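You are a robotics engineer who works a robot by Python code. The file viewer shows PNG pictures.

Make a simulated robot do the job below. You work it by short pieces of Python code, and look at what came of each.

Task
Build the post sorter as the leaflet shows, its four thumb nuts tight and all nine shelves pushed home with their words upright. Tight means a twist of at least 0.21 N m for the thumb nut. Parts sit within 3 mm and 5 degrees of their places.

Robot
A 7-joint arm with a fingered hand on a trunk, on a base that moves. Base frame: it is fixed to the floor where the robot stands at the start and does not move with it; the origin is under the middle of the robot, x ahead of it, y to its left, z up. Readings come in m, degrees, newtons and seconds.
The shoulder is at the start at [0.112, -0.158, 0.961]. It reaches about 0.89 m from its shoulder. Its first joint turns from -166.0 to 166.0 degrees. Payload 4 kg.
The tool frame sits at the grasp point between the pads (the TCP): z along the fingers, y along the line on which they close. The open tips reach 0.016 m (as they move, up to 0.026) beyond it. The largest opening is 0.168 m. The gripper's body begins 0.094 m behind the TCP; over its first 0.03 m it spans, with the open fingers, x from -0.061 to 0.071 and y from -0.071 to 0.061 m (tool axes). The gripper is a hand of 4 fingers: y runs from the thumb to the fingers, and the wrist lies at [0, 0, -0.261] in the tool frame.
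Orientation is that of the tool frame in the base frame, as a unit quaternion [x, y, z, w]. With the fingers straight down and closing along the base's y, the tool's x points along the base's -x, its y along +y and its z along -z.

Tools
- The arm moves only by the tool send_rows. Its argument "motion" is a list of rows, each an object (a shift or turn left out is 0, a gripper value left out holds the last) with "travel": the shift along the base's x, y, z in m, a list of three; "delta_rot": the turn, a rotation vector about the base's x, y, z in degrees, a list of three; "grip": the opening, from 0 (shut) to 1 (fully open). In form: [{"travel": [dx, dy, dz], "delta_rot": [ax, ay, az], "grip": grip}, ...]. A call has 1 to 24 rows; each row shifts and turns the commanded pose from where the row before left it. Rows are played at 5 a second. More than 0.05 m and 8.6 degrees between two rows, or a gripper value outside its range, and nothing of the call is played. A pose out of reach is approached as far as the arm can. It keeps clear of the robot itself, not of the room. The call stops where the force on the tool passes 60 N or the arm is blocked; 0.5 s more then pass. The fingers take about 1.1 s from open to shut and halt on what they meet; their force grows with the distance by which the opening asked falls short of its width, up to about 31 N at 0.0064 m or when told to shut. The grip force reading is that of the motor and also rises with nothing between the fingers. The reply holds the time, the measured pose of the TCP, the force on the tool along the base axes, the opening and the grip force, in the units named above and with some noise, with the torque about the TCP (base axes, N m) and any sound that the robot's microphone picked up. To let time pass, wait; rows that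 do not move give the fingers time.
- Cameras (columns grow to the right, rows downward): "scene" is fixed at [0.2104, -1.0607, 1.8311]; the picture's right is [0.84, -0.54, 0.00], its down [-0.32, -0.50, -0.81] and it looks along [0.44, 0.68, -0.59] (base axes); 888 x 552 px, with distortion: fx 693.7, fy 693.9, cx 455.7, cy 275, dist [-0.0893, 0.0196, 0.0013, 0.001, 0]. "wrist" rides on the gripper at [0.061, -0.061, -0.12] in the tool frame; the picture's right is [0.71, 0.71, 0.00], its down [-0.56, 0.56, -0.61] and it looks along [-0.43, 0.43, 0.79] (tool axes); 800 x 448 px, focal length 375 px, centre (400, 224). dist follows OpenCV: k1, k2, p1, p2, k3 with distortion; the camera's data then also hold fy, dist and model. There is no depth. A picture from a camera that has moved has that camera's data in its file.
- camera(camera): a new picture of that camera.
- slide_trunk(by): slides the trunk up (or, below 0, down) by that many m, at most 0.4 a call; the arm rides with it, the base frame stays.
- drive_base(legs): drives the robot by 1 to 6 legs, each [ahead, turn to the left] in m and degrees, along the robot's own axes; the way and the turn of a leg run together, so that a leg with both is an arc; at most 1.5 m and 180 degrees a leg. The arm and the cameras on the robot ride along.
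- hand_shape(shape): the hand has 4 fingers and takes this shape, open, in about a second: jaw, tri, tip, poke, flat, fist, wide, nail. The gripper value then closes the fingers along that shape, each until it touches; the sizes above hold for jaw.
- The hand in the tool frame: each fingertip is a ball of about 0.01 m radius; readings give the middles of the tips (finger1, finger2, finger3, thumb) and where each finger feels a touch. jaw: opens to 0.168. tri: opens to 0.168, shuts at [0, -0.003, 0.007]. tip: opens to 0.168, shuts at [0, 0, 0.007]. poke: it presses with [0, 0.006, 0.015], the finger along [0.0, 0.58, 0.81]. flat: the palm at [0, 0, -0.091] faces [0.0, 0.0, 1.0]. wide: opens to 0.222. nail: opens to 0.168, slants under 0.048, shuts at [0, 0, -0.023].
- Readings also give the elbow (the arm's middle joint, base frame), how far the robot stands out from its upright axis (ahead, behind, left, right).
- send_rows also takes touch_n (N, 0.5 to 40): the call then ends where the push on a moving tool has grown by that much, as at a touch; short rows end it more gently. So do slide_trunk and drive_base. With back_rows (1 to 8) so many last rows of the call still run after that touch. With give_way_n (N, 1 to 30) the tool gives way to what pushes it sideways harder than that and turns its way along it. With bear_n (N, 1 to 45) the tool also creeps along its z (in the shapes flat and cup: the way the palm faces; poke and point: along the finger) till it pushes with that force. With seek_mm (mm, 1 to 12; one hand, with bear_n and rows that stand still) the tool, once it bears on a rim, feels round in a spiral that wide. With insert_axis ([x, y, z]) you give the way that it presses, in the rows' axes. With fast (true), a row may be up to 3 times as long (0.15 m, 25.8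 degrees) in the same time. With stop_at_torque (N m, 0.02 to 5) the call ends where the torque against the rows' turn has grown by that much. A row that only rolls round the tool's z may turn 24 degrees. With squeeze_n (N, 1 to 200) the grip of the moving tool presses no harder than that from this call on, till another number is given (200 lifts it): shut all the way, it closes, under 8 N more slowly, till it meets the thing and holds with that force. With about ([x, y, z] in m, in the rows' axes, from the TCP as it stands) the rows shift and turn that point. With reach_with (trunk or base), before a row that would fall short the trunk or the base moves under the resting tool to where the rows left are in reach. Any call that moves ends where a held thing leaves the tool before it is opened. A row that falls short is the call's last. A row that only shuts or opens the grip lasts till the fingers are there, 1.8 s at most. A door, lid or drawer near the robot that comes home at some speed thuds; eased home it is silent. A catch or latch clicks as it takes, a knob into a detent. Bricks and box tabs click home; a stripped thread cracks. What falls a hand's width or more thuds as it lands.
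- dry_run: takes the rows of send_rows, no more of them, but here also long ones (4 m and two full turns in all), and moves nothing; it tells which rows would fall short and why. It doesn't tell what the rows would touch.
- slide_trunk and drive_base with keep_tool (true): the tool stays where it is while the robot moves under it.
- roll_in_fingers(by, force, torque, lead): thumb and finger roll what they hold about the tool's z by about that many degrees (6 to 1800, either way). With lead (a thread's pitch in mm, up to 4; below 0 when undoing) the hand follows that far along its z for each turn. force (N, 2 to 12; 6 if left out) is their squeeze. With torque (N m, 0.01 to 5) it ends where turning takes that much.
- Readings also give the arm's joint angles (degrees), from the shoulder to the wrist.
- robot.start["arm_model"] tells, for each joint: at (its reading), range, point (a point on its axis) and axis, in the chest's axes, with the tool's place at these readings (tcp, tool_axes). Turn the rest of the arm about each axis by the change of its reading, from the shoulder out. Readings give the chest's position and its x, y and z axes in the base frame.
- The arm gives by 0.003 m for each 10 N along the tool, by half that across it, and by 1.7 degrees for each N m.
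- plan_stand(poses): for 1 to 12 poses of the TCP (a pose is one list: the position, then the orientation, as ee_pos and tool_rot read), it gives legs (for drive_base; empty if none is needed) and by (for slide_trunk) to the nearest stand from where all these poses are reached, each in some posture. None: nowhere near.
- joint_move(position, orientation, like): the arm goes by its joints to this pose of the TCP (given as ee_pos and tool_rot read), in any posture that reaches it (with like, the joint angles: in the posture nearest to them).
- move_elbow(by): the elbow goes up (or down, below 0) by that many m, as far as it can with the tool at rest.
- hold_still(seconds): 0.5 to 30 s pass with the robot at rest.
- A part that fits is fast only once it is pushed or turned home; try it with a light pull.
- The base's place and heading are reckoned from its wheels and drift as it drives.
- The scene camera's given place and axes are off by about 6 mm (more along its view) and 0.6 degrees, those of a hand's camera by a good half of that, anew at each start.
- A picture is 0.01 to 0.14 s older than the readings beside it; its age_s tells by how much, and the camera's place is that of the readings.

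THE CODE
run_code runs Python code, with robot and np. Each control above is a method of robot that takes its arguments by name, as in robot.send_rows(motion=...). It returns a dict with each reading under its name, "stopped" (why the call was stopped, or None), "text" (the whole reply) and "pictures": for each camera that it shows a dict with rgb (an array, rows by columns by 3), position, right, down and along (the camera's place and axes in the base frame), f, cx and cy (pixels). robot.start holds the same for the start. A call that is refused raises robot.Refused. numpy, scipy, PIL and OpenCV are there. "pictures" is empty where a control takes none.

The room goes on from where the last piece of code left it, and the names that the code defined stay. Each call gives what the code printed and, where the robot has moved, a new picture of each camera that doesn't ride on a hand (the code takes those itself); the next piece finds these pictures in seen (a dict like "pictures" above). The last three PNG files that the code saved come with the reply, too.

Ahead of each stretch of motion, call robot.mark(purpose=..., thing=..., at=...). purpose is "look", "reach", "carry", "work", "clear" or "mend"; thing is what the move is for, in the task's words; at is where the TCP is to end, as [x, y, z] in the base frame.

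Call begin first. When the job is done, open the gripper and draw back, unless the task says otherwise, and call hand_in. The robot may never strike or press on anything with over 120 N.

Request:
begin()

```text
The code runs in /workdir/runs/start0.
clock: 0.0
ee_pos: [0.312, -0.177, 1.1255]
tool_rot: [0.0, 1.0, 0.0, 0.0]
contact_force: [-1.0, 0.1, 0.8]
torque: [0.04, 0.01, -0.03]
gripper_width: 0.1679
grip_force: 0.1
shape: jaw
fingertips: [[0.0932, -0.0002, 0.0073], [-0.0004, 0.0933, 0.0073], [-0.0932, 0.0003, 0.0063], [0.0002, -0.0929, 0.0075]]
joint angles: [71.7, -66.2, -23.7, 102.6, -0.1, 101.1, -95.3]
elbow: [0.0393, -0.1545, 1.2955]
trunk travel left (down, up): [-0.525, 0.065]
robot x, y, heading: [-0.0011, 0.001, 0.2]
stands out: [0.418, 0.255, 0.267, 0.282]
chest position: [0.0002, -0.0007, 1.0397]
chest axes: [[1.0, 0.0, 0.0], [0.0, 1.0, 0.0], [0.0, 0.0, 1.0]]
at 0 s; pictures: scene
```

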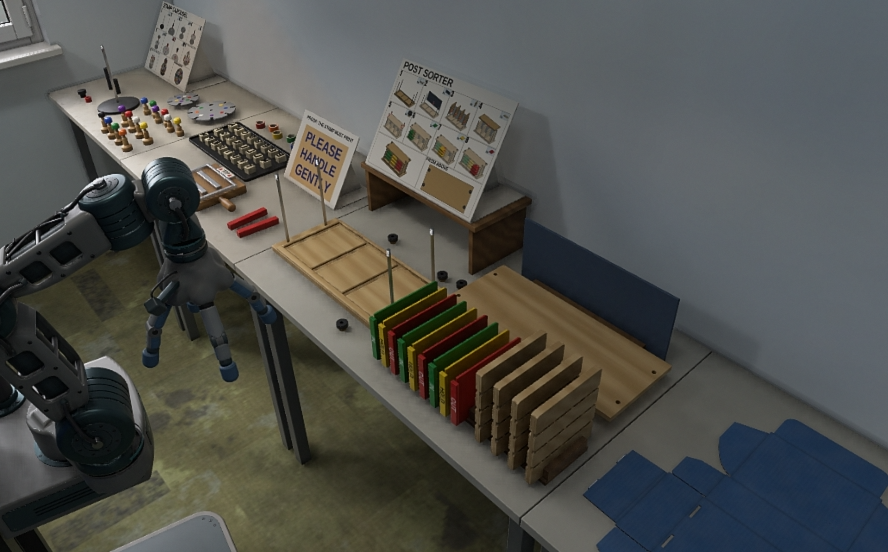

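```python
from PIL import Image
import cv2, json
print(robot.start.keys())
for k,v in robot.start.items():
    if k not in('pictures',): print(k, v)
s=robot.camera(camera='scene'); w=robot.camera(camera='wrist')
print(s.keys())
for r in (s,w):
  for k,p in r['pictures'].items():
    print(k,{a:b for a,b in p.items() if a!='rgb'})
S=s['pictures']['scene'];W=w['pictures']['wrist']
Image.fromarray(S['rgb']).crop((340,40,560,240)).resize((1320,1200),Image.LANCZOS).save('a.png')
Image.fromarray(S['rgb']).crop((250,150,700,510)).resize((1575,1260),Image.LANCZOS).save('b.png')
Image.fromarray(W['rgb']).save('c.png')
```

```text
dict_keys(['stopped', 'text', 'clock', 'ee_pos', 'tool_rot', 'contact_force', 'torque', 'gripper_width', 'grip_force', 'shape', 'fingertips', 'joint angles', 'elbow', 'trunk travel left (down, up)', 'robot x, y, heading', 'stands out', 'chest position', 'chest axes', 'pictures', 'arm_model'])
stopped None
text clock: 0.0
ee_pos: [0.312, -0.177, 1.1255]
tool_rot: [0.0, 1.0, 0.0, 0.0]
contact_force: [-1.0, 0.1, 0.8]
torque: [0.04, 0.01, -0.03]
gripper_width: 0.1679
grip_force: 0.1
shape: jaw
fingertips: [[0.0932, -0.0002, 0.0073], [-0.0004, 0.0933, 0.0073], [-0.0932, 0.0003, 0.0063], [0.0002, -0.0929, 0.0075]]
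joint angles: [71.7, -66.2, -23.7, 102.6, -0.1, 101.1, -95.3]
elbow: [0.0393, -0.1545, 1.2955]
trunk travel left (down, up): [-0.525, 0.065]
robot x, y, heading: [-0.0011, 0.001, 0.2]
stands out: [0.418, 0.255, 0.267, 0.282]
chest position: [0.0002, -0.0007, 1.0397]
chest axes: [[1.0, 0.0, 0.0], [0.0, 1.0, 0.0], [0.0, 0.0, 1.0]]
clock 0.0
ee_pos [0.312, -0.177, 1.1255]
tool_rot [0.0, 1.0, 0.0, 0.0]
contact_force [-1.0, 0.1, 0.8]
torque [0.04, 0.01, -0.03]
gripper_width 0.1679
grip_force 0.1
shape jaw
fingertips [[0.0932, -0.0002, 0.0073], [-0.0004, 0.0933, 0.0073], [-0.0932, 0.0003, 0.0063], [0.0002, -0.0929, 0.0075]]
joint angles [71.7, -66.2, -23.7, 102.6, -0.1, 101.1, -95.3]
elbow [0.0393, -0.1545, 1.2955]
trunk travel left (down, up) [-0.525, 0.065]
robot x, y, heading [-0.0011, 0.001, 0.2]
stands out [0.418, 0.255, 0.267, 0.282]
chest position [0.0002, -0.0007, 1.0397]
chest axes [[1.0, 0.0, 0.0], [0.0, 1.0, 0.0], [0.0, 0.0, 1.0]]
arm_model {'at': [71.67, -66.21, -23.72, 102.61, -0.12, 101.11, -95.33], 'range': [[-164.0, 164.0], [-135.0, 135.0], [-84.0, 118.0], [2.0, 147.0], [-84.0, 84.0], [-115.0, 115.0], [-172.0, 172.0]], 'point': [[0.06, 0.0, -0.1597], [0.1122, -0.1575, -0.0797], [0.1122, -0.1575, 0.0001], [0.04, -0.1506, 0.2546], [0.2397, -0.1697, 0.3307], [0.3129, -0.1765, 0.3451], [0.3129, -0.1765, 0.2751]], 'axis': [[0.0, 0.0, -1.0], [0.0, 0.0, -1.0], [0.095, 0.9955, 0.0], [0.095, 0.9955, 0.0], [0.1917, -0.0183, -0.9813], [0.093, 0.9957, -0.0004], [-0.0001, -0.0004, -1.0]], 'slides': [False, False, False, False, False, False, False], 'tcp': [0.3129, -0.1766, 0.0843], 'tool_axes': [[-1.0, 0.0001, 0.0001], [0.0001, 1.0, -0.0004], [-0.0001, -0.0004, -1.0]]}
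dict_keys(['stopped', 'text', 'taken', 'pictures'])
scene {'position': array([ 0.2104, -1.0607,  1.8311]), 'right': array([ 0.8401, -0.5425,  0.    ]), 'down': array([-0.3204, -0.4963, -0.8069]), 'along': array([ 0.4377,  0.6778, -0.5907]), 'f': 693.7, 'cx': 455.7, 'cy': 275.0, 'fy': 693.9, 'dist': array([-0.0893,  0.0196,  0.0013,  0.001 ,  0.    ]), 'model': 'radial', 'age_s': 0.118}
wrist {'position': array([ 0.2519, -0.2392,  1.2466]), 'right': array([-7.064e-01,  7.078e-01,  2.000e-04]), 'down': array([0.5588, 0.5575, 0.614 ]), 'along': array([ 0.4344,  0.4338, -0.7894]), 'f': 374.6, 'cx': 400.0, 'cy': 224.0, 'age_s': 0.098}
at 0 s; pictures: a.png, b.png, c.png
```

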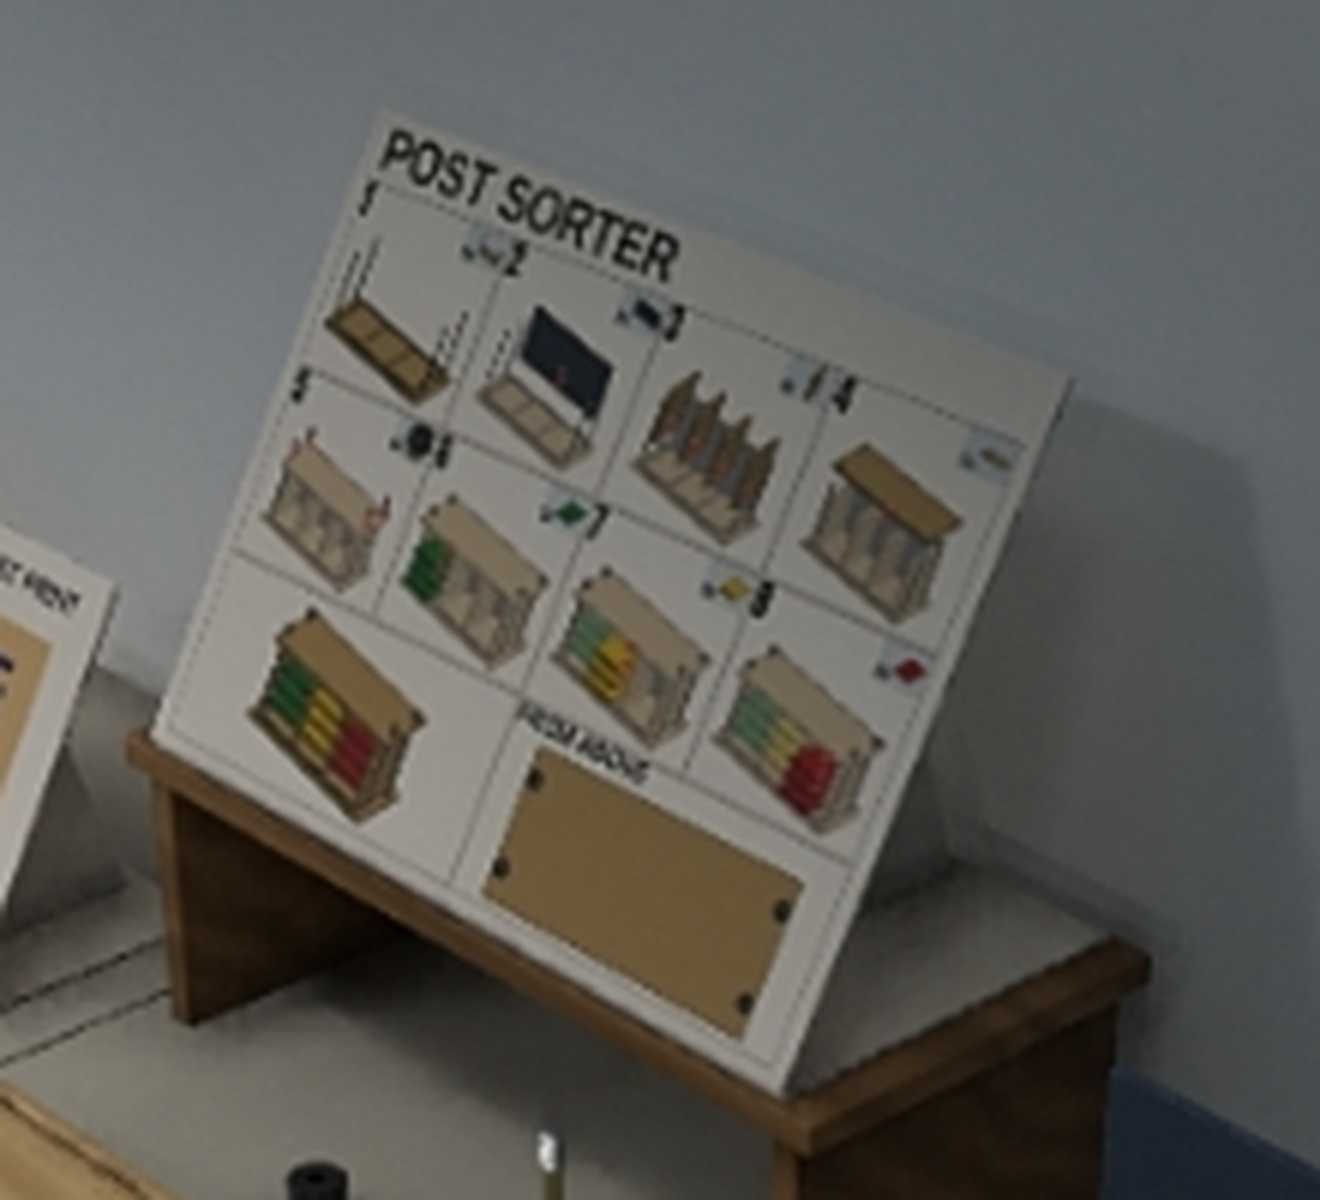

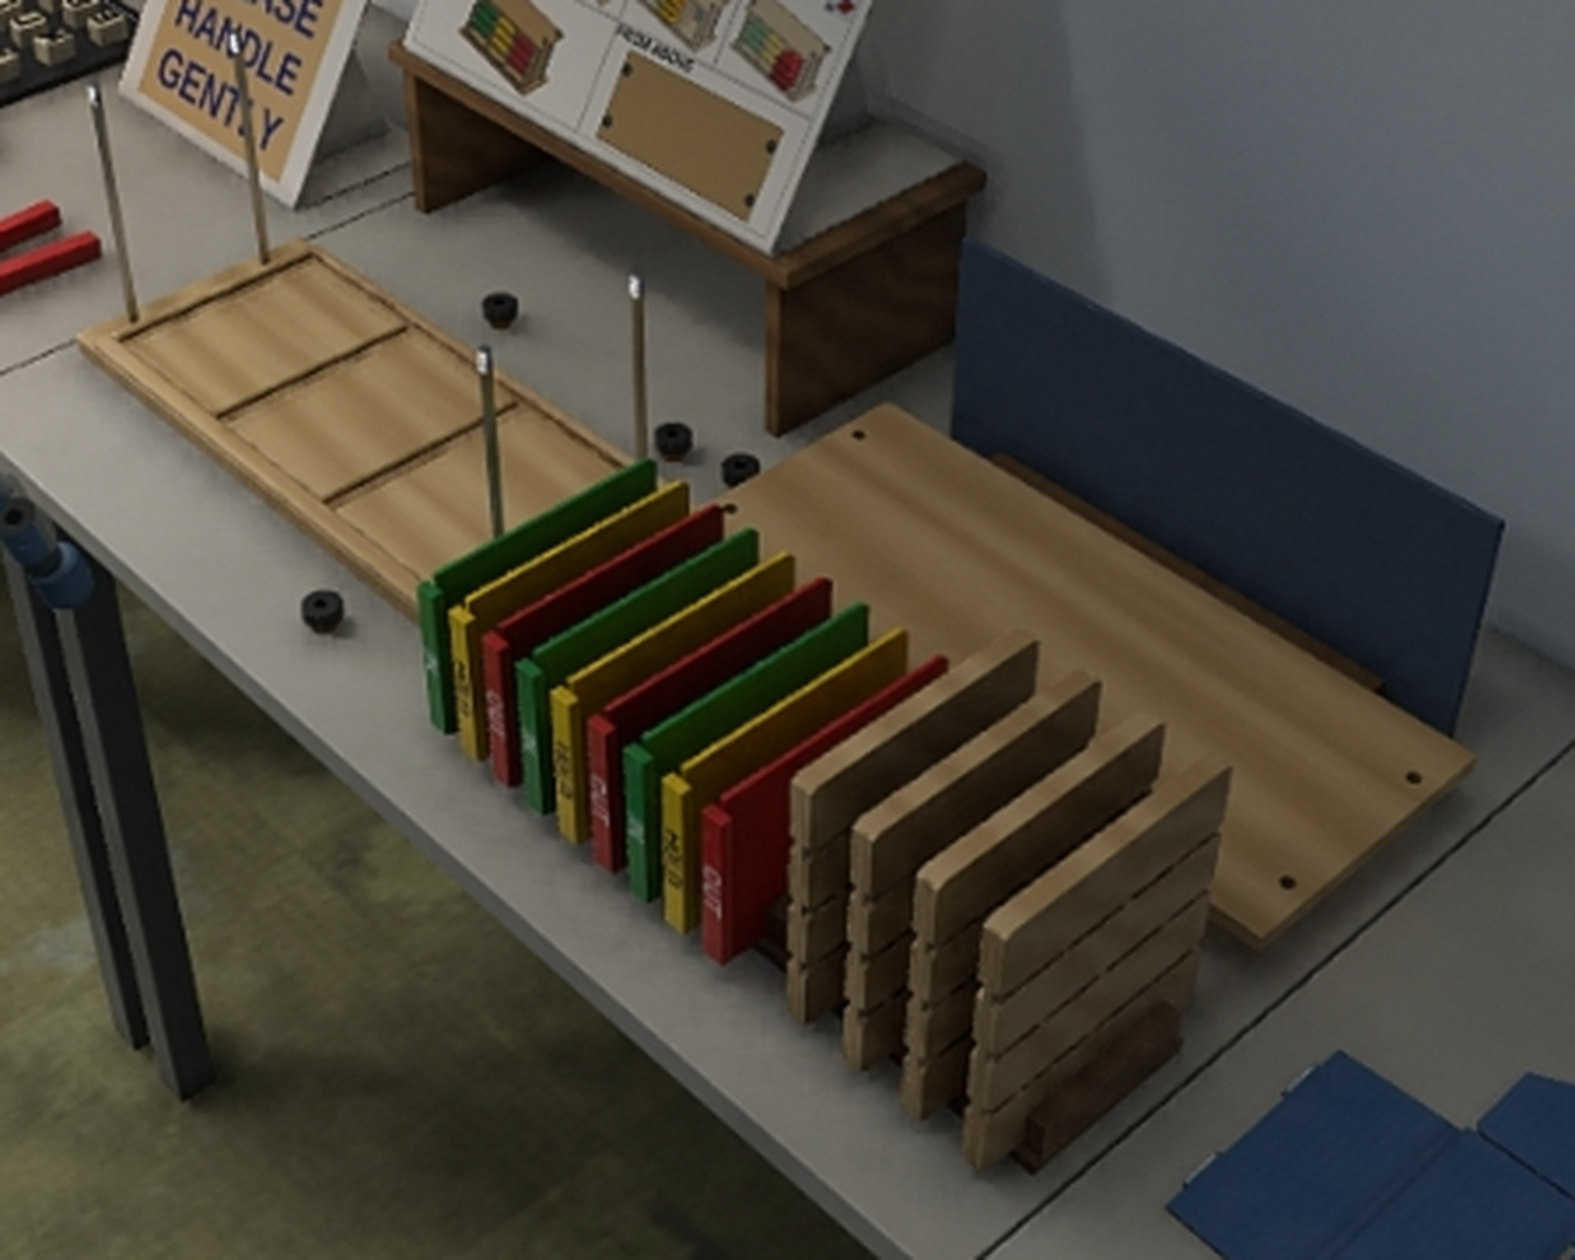

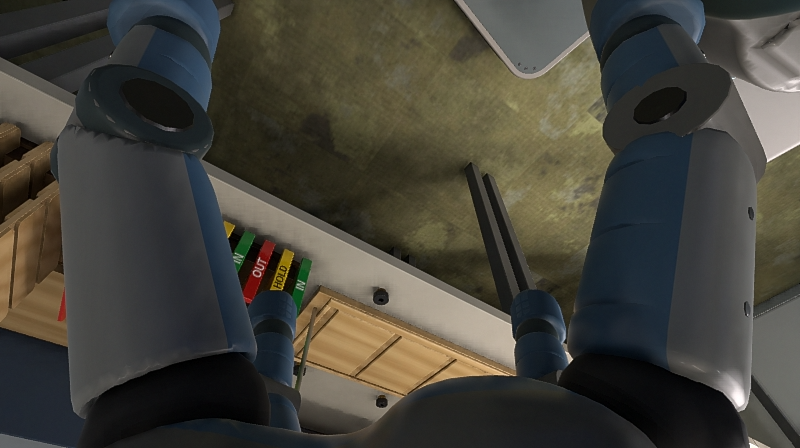

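```python
from scipy.spatial.transform import Rotation as Rot
from scipy.optimize import least_squares
np.set_printoptions(precision=4,suppress=True,linewidth=160)
def grab(cam,n=8):
    ps=[robot.camera(camera=cam)['pictures'][cam] for i in range(n)]
    p=dict(ps[-1]); p['rgb']=np.mean([q['rgb'].astype(float) for q in ps],0)
    for k in ('position','right','down','along'):
        p[k]=np.mean([q[k] for q in ps],0)
    return p
def K(p): return np.array([[p['f'],0,p['cx']],[0,p.get('fy',p['f']),p['cy']],[0,0,1.]])
def D(p): return np.array(p.get('dist',np.zeros(5)),float)
def RC(p):
    R=np.array([p['right'],p['down'],p['along']],float).T
    u,s,vt=np.linalg.svd(R); return u@vt
def ray(p,uv):
    x=cv2.undistortPoints(np.array(uv,float).reshape(-1,1,2),K(p),D(p)).reshape(-1,2)
    d=np.c_[x,np.ones(len(x))]@RC(p).T
    d/=np.linalg.norm(d,axis=1)[:,None]
    return d[0] if np.ndim(uv)==1 else d
def proj(p,X):
    X=np.array(X,float);Y=(X.reshape(-1,3)-p['position'])@RC(p)
    uv,_=cv2.projectPoints(Y,np.zeros(3),np.zeros(3),K(p),D(p)); uv=uv.reshape(-1,2)
    return uv[0] if X.ndim==1 else uv
def onplane(p,uv,val,ax=2):
    d=ray(p,uv); t=(val-p['position'][ax])/d[...,ax]
    return p['position']+d*np.array(t)[...,None]
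def tri(*obs):
    A=np.zeros((3,3));b=np.zeros(3)
    for p,uv in obs:
        d=ray(p,uv);M=np.eye(3)-np.outer(d,d);A+=M;b+=M@p['position']
    X=np.linalg.solve(A,b)
    return X,[np.round(proj(p,X)-uv,1) for p,uv in obs]
from PIL import ImageDraw
def crop(p,box,sc,name,gamma=1.0,pts=None,lines=None,grid=True,step=None):
    a=np.clip(p['rgb'],0,255).astype(np.float32)/255
    a=(a**gamma*255).astype(np.uint8)
    x0,y0,x1,y1=box
    im=Image.fromarray(a).crop(box).resize((int((x1-x0)*sc),int((y1-y0)*sc)),Image.BICUBIC)
    d=ImageDraw.Draw(im)
    T=lambda u,v:((u+0.5-x0)*sc,(v+0.5-y0)*sc)
    if grid:
        st=step or (10 if sc>=5 else 20 if sc>=2.5 else 50)
        for u in range((x0//st+1)*st,x1,st):
            X=T(u,0)[0]; d.line([(X,0),(X,8)],fill=(255,255,0)); d.text((X+2,8),str(u),fill=(255,255,0))
            for v in range((y0//st+1)*st,y1,st):
                Y=T(0,v)[1]; d.line([(X-1,Y),(X+1,Y)],fill=(0,255,255)); d.line([(X,Y-1),(X,Y+1)],fill=(0,255,255))
        for v in range((y0//st+1)*st,y1,st):
            Y=T(0,v)[1]; d.line([(0,Y),(8,Y)],fill=(255,255,0)); d.text((10,Y-5),str(v),fill=(255,255,0))
    if pts is not None:
        for q in np.reshape(pts,(-1,2)):
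            X,Y=T(*q); d.ellipse([X-3,Y-3,X+3,Y+3],outline=(255,0,255))
    if lines is not None:
        for L in lines:
            d.line([T(*q) for q in L],fill=(255,0,255))
    im.save(name)
S0=grab('scene',24); W0=grab('wrist',24)
crop(S0,(360,50,525,230),8,'a.png',0.8,grid=False)
crop(S0,(260,145,480,345),7,'b.png',0.8)
crop(W0,(200,200,560,420),4.4,'c.png',0.7)
print(tri((S0,(342,324)),(W0,(381,296))))
```

```text
(array([0.6528, 0.1119, 0.7871]), [array([-0.2,  2.2]), array([0.1, 2.8])])
at 0 s; pictures: a.png, b.png, c.png
```

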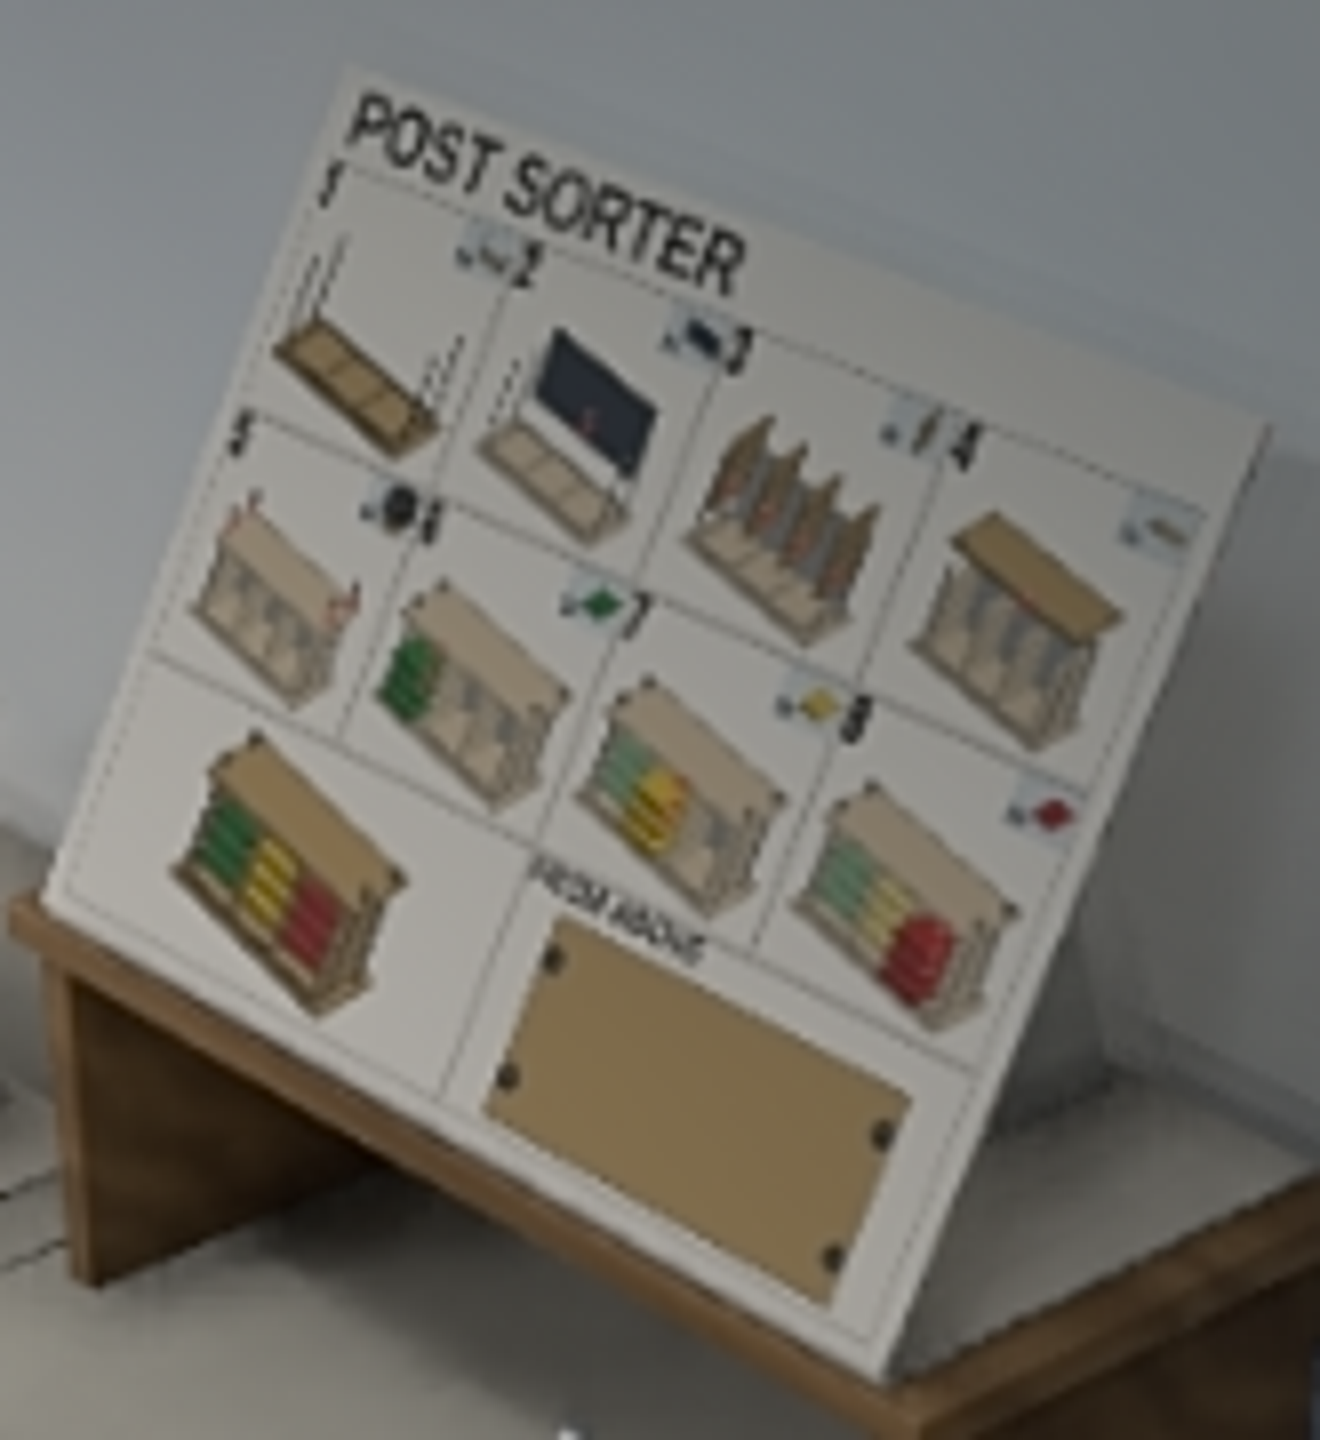

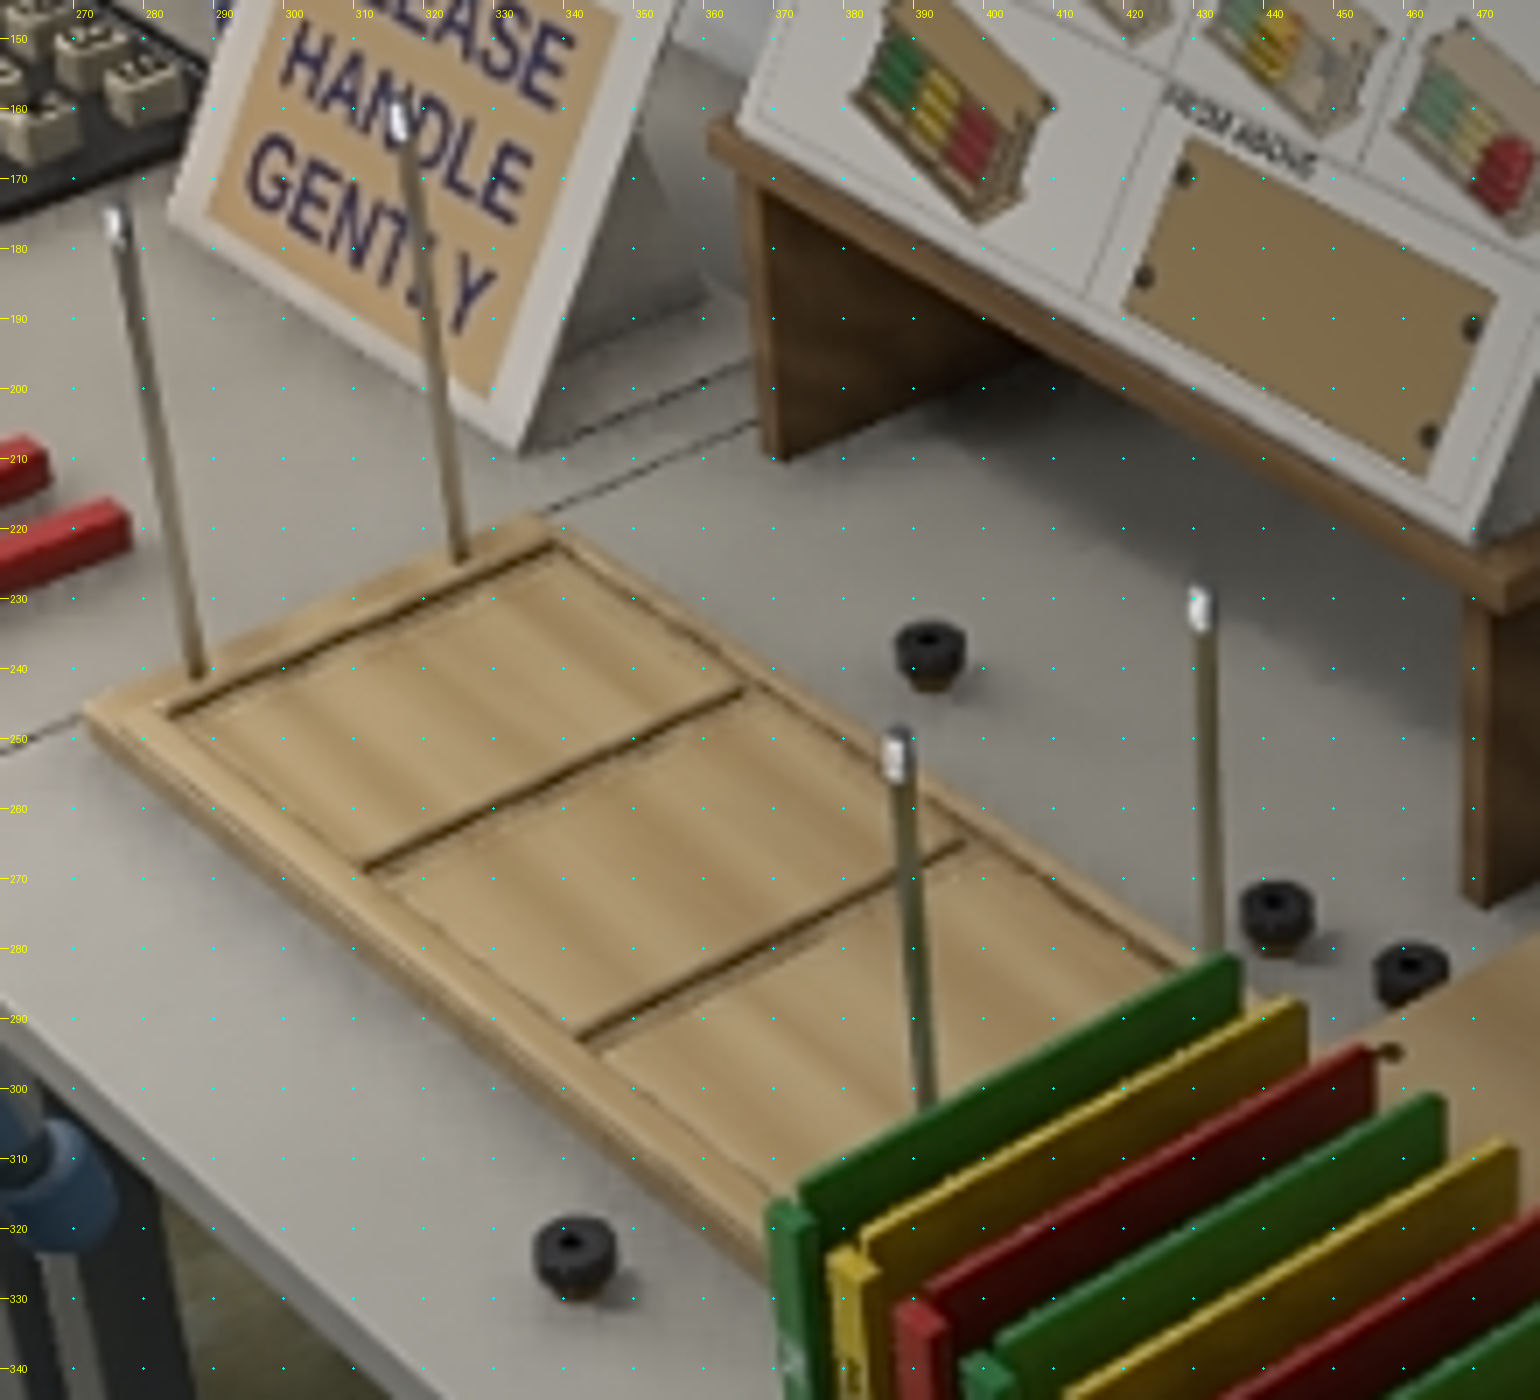

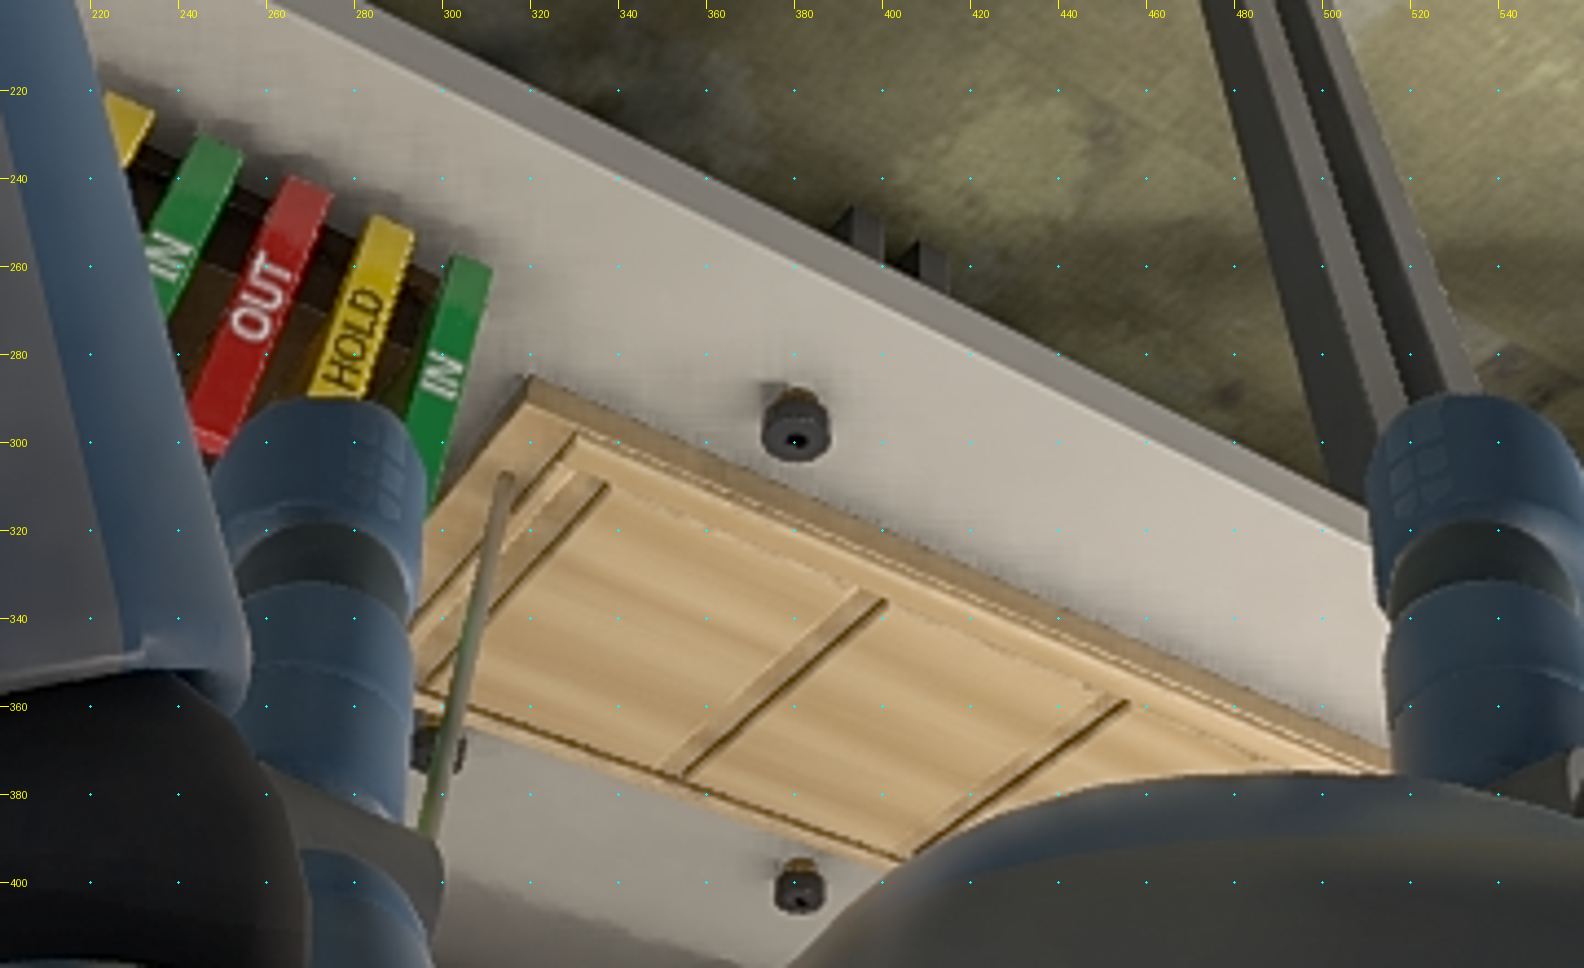

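```python
print('nut1',tri((S0,(341.2,322)),(W0,(381.2,299.7))))
print('nut2',tri((S0,(392,235.7)),(W0,(381.7,403.8))))
print('groove2 front',tri((S0,(309.6,268.8)),(W0,(456,359))))
print('groove3 front',tri((S0,(341.8,293)),(W0,(401,336))))
print('groove3 back',tri((S0,(398,265)),(W0,(355,376))))
crop(S0,(355,270,620,495),6,'a.png',0.7)
crop(S0,(430,200,700,430),6,'b.png',0.7)
```

```text
nut1 (array([0.6518, 0.112 , 0.7949]), [array([-0.2,  1.7]), array([0.1, 2.2])])
nut2 (array([0.9305, 0.3758, 0.7929]), [array([0.2, 0.7]), array([0.3, 0.9])])
groove2 front (array([0.678 , 0.3567, 0.7915]), [array([0.2, 0.6]), array([0.3, 0.8])])
groove3 front (array([0.7021, 0.2138, 0.7944]), [array([0.1, 1. ]), array([0.3, 1.3])])
groove3 back (array([0.8747, 0.2414, 0.7968]), [array([0.1, 0.5]), array([0.1, 0.6])])
at 0 s; pictures: a.png, b.png
```

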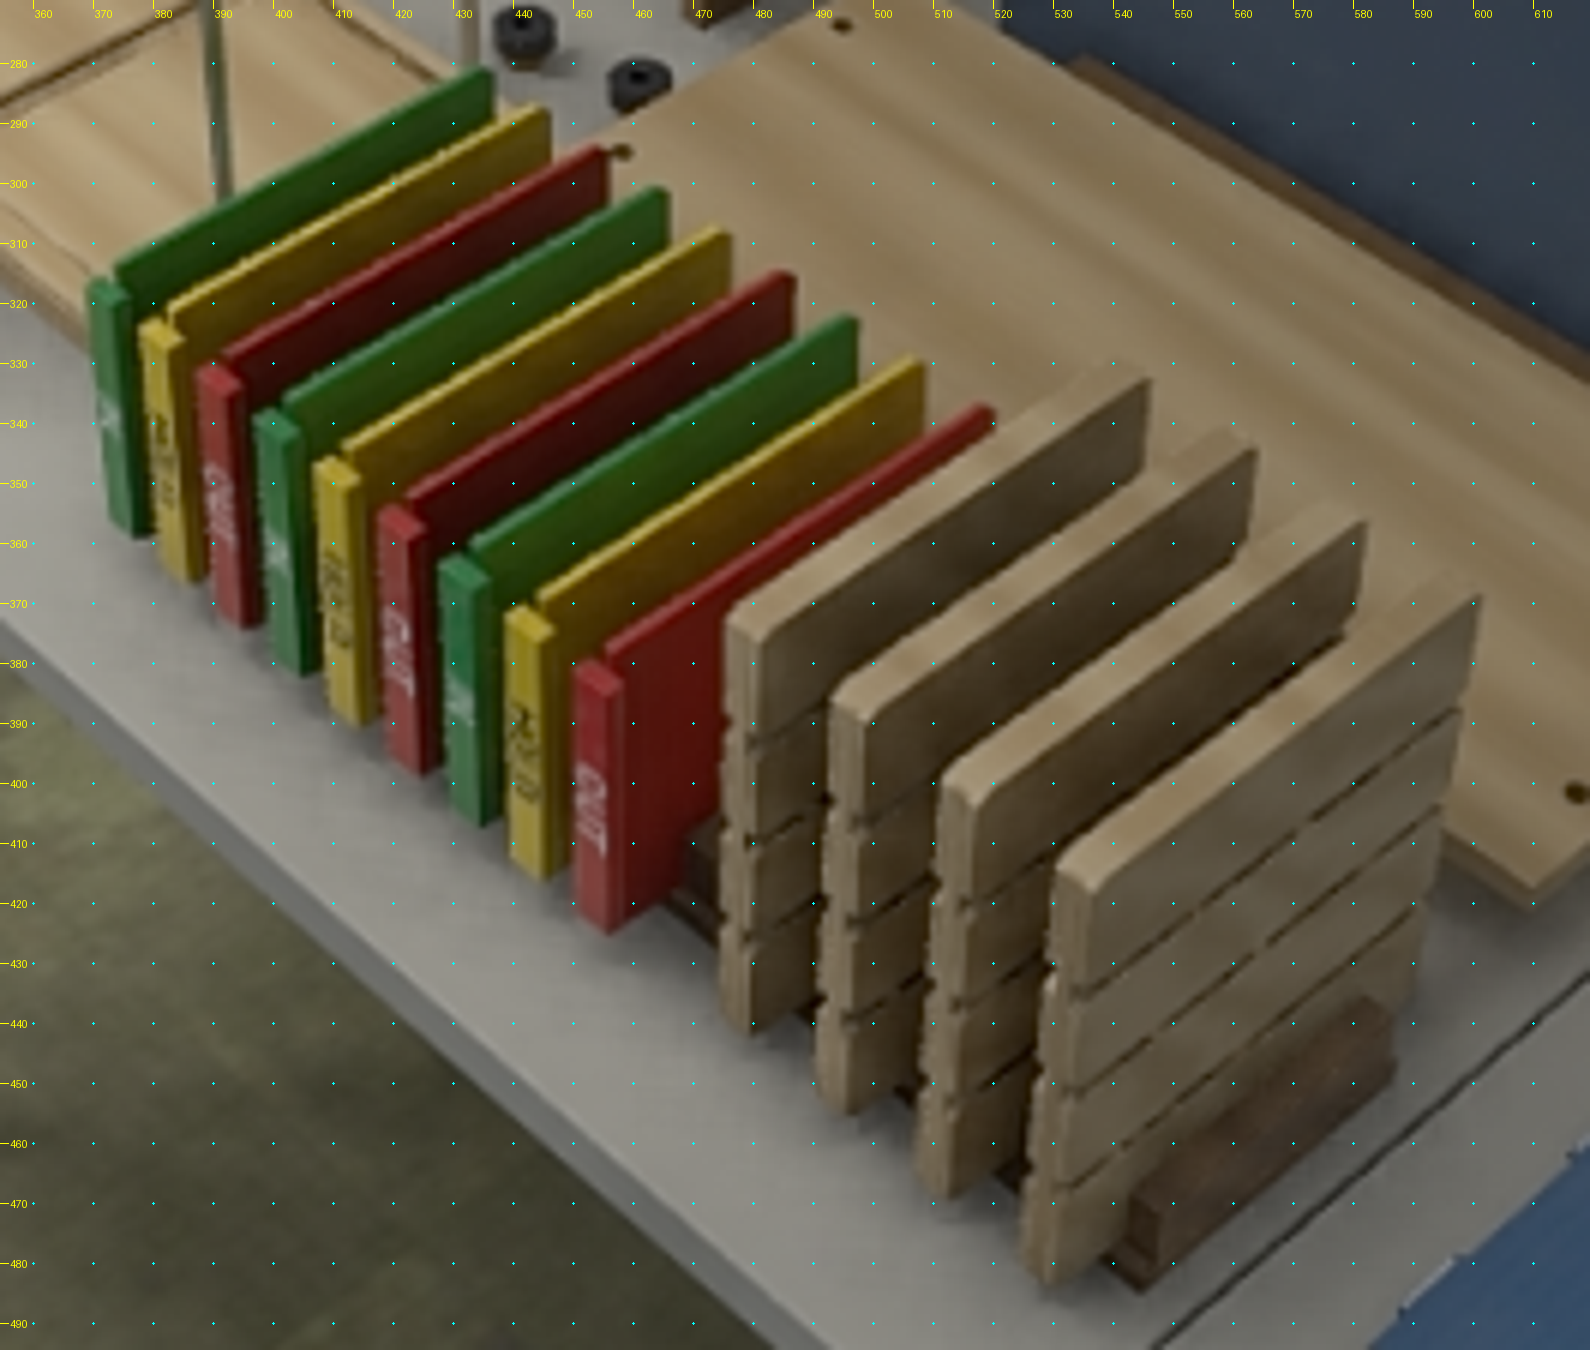

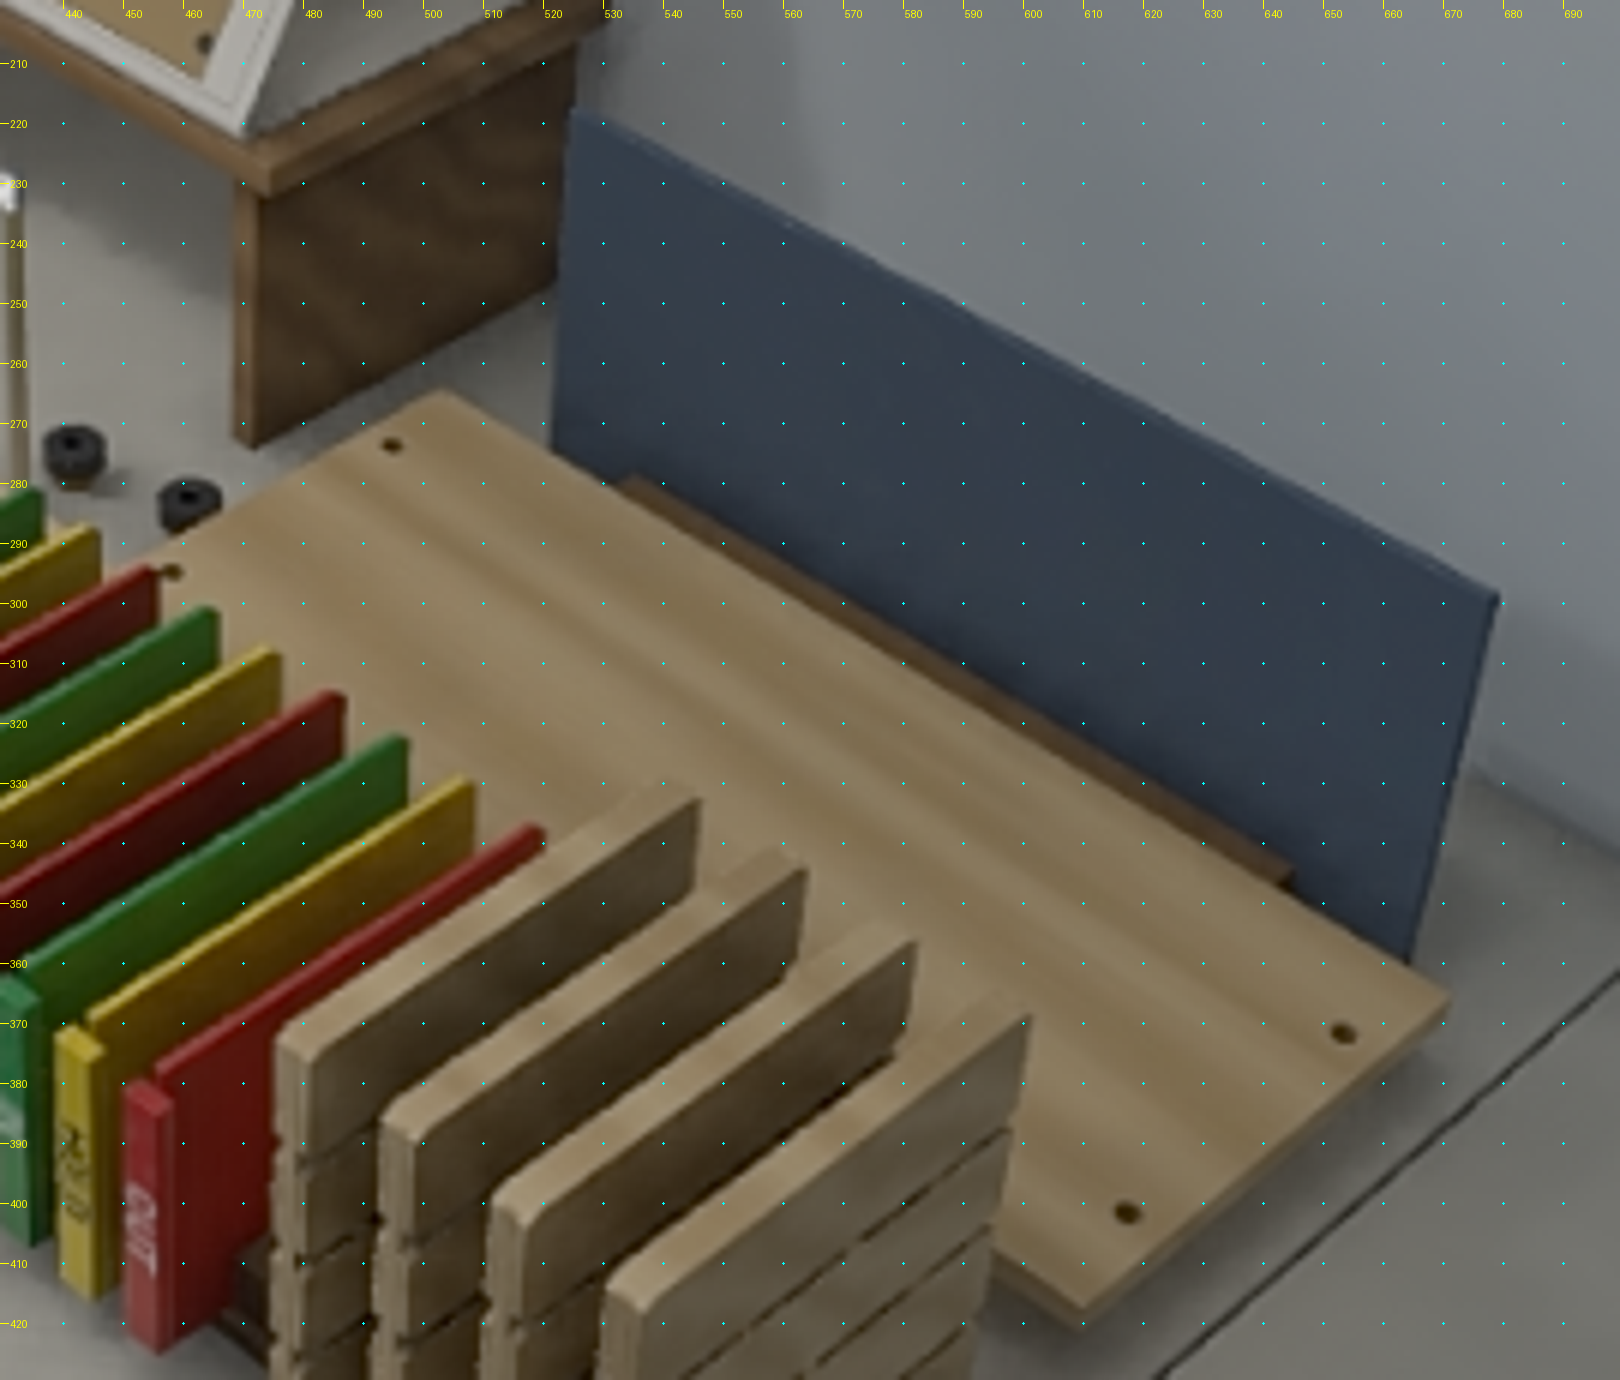

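```python
def P(n,uv,z): 
    X=onplane(S0,uv,z); print(n,X); return X
def H(n,uvb,uvt,zb):
    B=onplane(S0,uvb,zb)
    r=least_squares(lambda h: proj(S0,B+[0,0,h[0]])-uvt,[0.1]); print(n,B,'h',r.x,r.fun); return B,r.x[0]
zt=0.775
P('base FL',(271,246),0.793);P('base BL',(335,218),0.793)
H('rod FL',(287.5,241.5),(276,174),0.793);H('rod BL',(325,225),(315.5,159),0.793)
for n,uv in [('rodFR top',(387.5,249)),('rodBR top',(430.7,228.3))]: P(n,uv,0.793+0.188)
for uv in [(283,246.5),(339,222),(310,268.5),(366,243),(342,293),(398,265)]: P('groove',uv,0.793)
for uv in [(341,322),(392,236),(441.7,273.5),(461,282.3)]: P('nut',uv,0.795)
P('table edge',(260,287),zt);P('table edge',(493,494),zt)
H('upr4',(529,484),(536,417.5),zt+0.005)
H('upr1',(479.5,442),(480,375.5),zt+0.005)
H('shelf9',(456,425),(455.5,385),zt+0.007)
H('shelf1',(376.5,359),(373,320),zt+0.007)
for z in (0.79,0.81,0.83):
    print(z)
    a=[P('top',uv,z) for uv in [(503,264),(671,366),(610,418)]]
    b=[P('hole',uv,z) for uv in [(494.8,273.7),(458,294.8),(653.3,371.7),(617.3,401.7)]]
    print(np.linalg.norm(a[0]-a[1]),np.linalg.norm(a[1]-a[2]),np.linalg.norm(b[0]-b[1]),np.linalg.norm(b[0]-b[2]))
for z in (0.93,0.95,0.97):
    a=[P('back',uv,z) for uv in [(524.5,217.5),(679,299)]];print(np.linalg.norm(a[0]-a[1]))
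H('stand',(471,274),(474,227),zt)
H('stand',(370.5,210),(367,170),zt)
```

```text
base FL [0.6316 0.5137 0.793 ]
base BL [0.839  0.5506 0.793 ]
rod FL [0.6778 0.5099 0.793 ] h [0.2072] [ 0.3084 -0.0504]
rod BL [0.7992 0.5315 0.793 ] h [0.207] [ 1.1585 -0.1442]
rodFR top [0.7671 0.0767 0.981 ]
rodBR top [0.8903 0.0976 0.981 ]
groove [0.6583 0.4934 0.793 ]
groove [0.8394 0.5244 0.793 ]
groove [0.6795 0.3582 0.793 ]
groove [0.855  0.3857 0.793 ]
groove [0.7048 0.2191 0.793 ]
groove [0.878  0.2482 0.793 ]
nut [0.6544 0.1176 0.795 ]
nut [0.9296 0.3751 0.795 ]
nut [0.9518 0.1529 0.795 ]
nut [0.9725 0.0951 0.795 ]
table edge [0.548  0.3775 0.775 ]
table edge [ 0.6856 -0.4492  0.775 ]
upr4 [ 0.7511 -0.4701  0.78  ] h [0.1787] [-0.0089 -0.0009]
upr1 [ 0.731  -0.3394  0.78  ] h [0.1792] [1.5968 0.05  ]
shelf9 [ 0.7153 -0.2798  0.782 ] h [0.1116] [0.5008 0.    ]
shelf1 [ 0.6715 -0.0251  0.782 ] h [0.1117] [-0.1465  0.0136]
0.79
top [1.1113 0.1079 0.79  ]
top [ 1.1933 -0.4003  0.79  ]
top [ 0.9786 -0.438   0.79  ]
hole [1.0686 0.0846 0.79  ]
hole [0.9421 0.062  0.79  ]
hole [ 1.1479 -0.3915  0.79  ]
hole [ 1.0216 -0.4134  0.79  ]
0.5147588246299978 0.21799245622259775 0.1284481254164458 0.4826880276862124
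0.81
top [1.094  0.0855 0.81  ]
top [ 1.1744 -0.413   0.81  ]
top [ 0.9638 -0.45    0.81  ]
hole [1.0521 0.0626 0.81  ]
hole [0.9281 0.0405 0.81  ]
hole [ 1.1299 -0.4044  0.81  ]
hole [ 1.0061 -0.4258  0.81  ]
0.5048700757176937 0.21380472293621594 0.12598057906323396 0.47341537323061317
0.83
top [1.0767 0.063  0.83  ]
top [ 1.1555 -0.4256  0.83  ]
top [ 0.9491 -0.462   0.83  ]
hole [1.0356 0.0406 0.83  ]
hole [0.914  0.0189 0.83  ]
hole [ 1.1118 -0.4172  0.83  ]
hole [ 0.9905 -0.4382  0.83  ]
0.4949813268053894 0.20961698964983438 0.12351303271002184 0.464142718775014
back [1.1528 0.0837 0.93  ]
back [ 1.2287 -0.3551  0.93  ]
0.4453044534924889
back [1.1319 0.0583 0.95  ]
back [ 1.2061 -0.3707  0.95  ]
0.43542087889494174
back [1.111  0.0329 0.97  ]
back [ 1.1835 -0.3864  0.97  ]
0.4255373042973945
stand [1.0285 0.1334 0.775 ] h [0.1433] [-2.2455 -0.0359]
stand [0.9577 0.5622 0.775 ] h [0.1328] [ 0.2576 -0.0207]
at 0 s; pictures: none, as the robot has not moved
```

```python
crop(W0,(0,100,130,448),4,'a.png',0.6)
crop(S0,(0,140,300,552),3.4,'b.png',0.6)
crop(S0,(560,330,720,470),9,'c.png',0.6)
for n,uv in [('rodFR top',(387.5,249)),('rodBR top',(430.7,228.3))]: P(n,uv,0.793+0.207)
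```

```text
rodFR top [0.7547 0.0513 1.    ]
rodBR top [0.8751 0.0717 1.    ]
at 0 s; pictures: a.png, b.png, c.png
```

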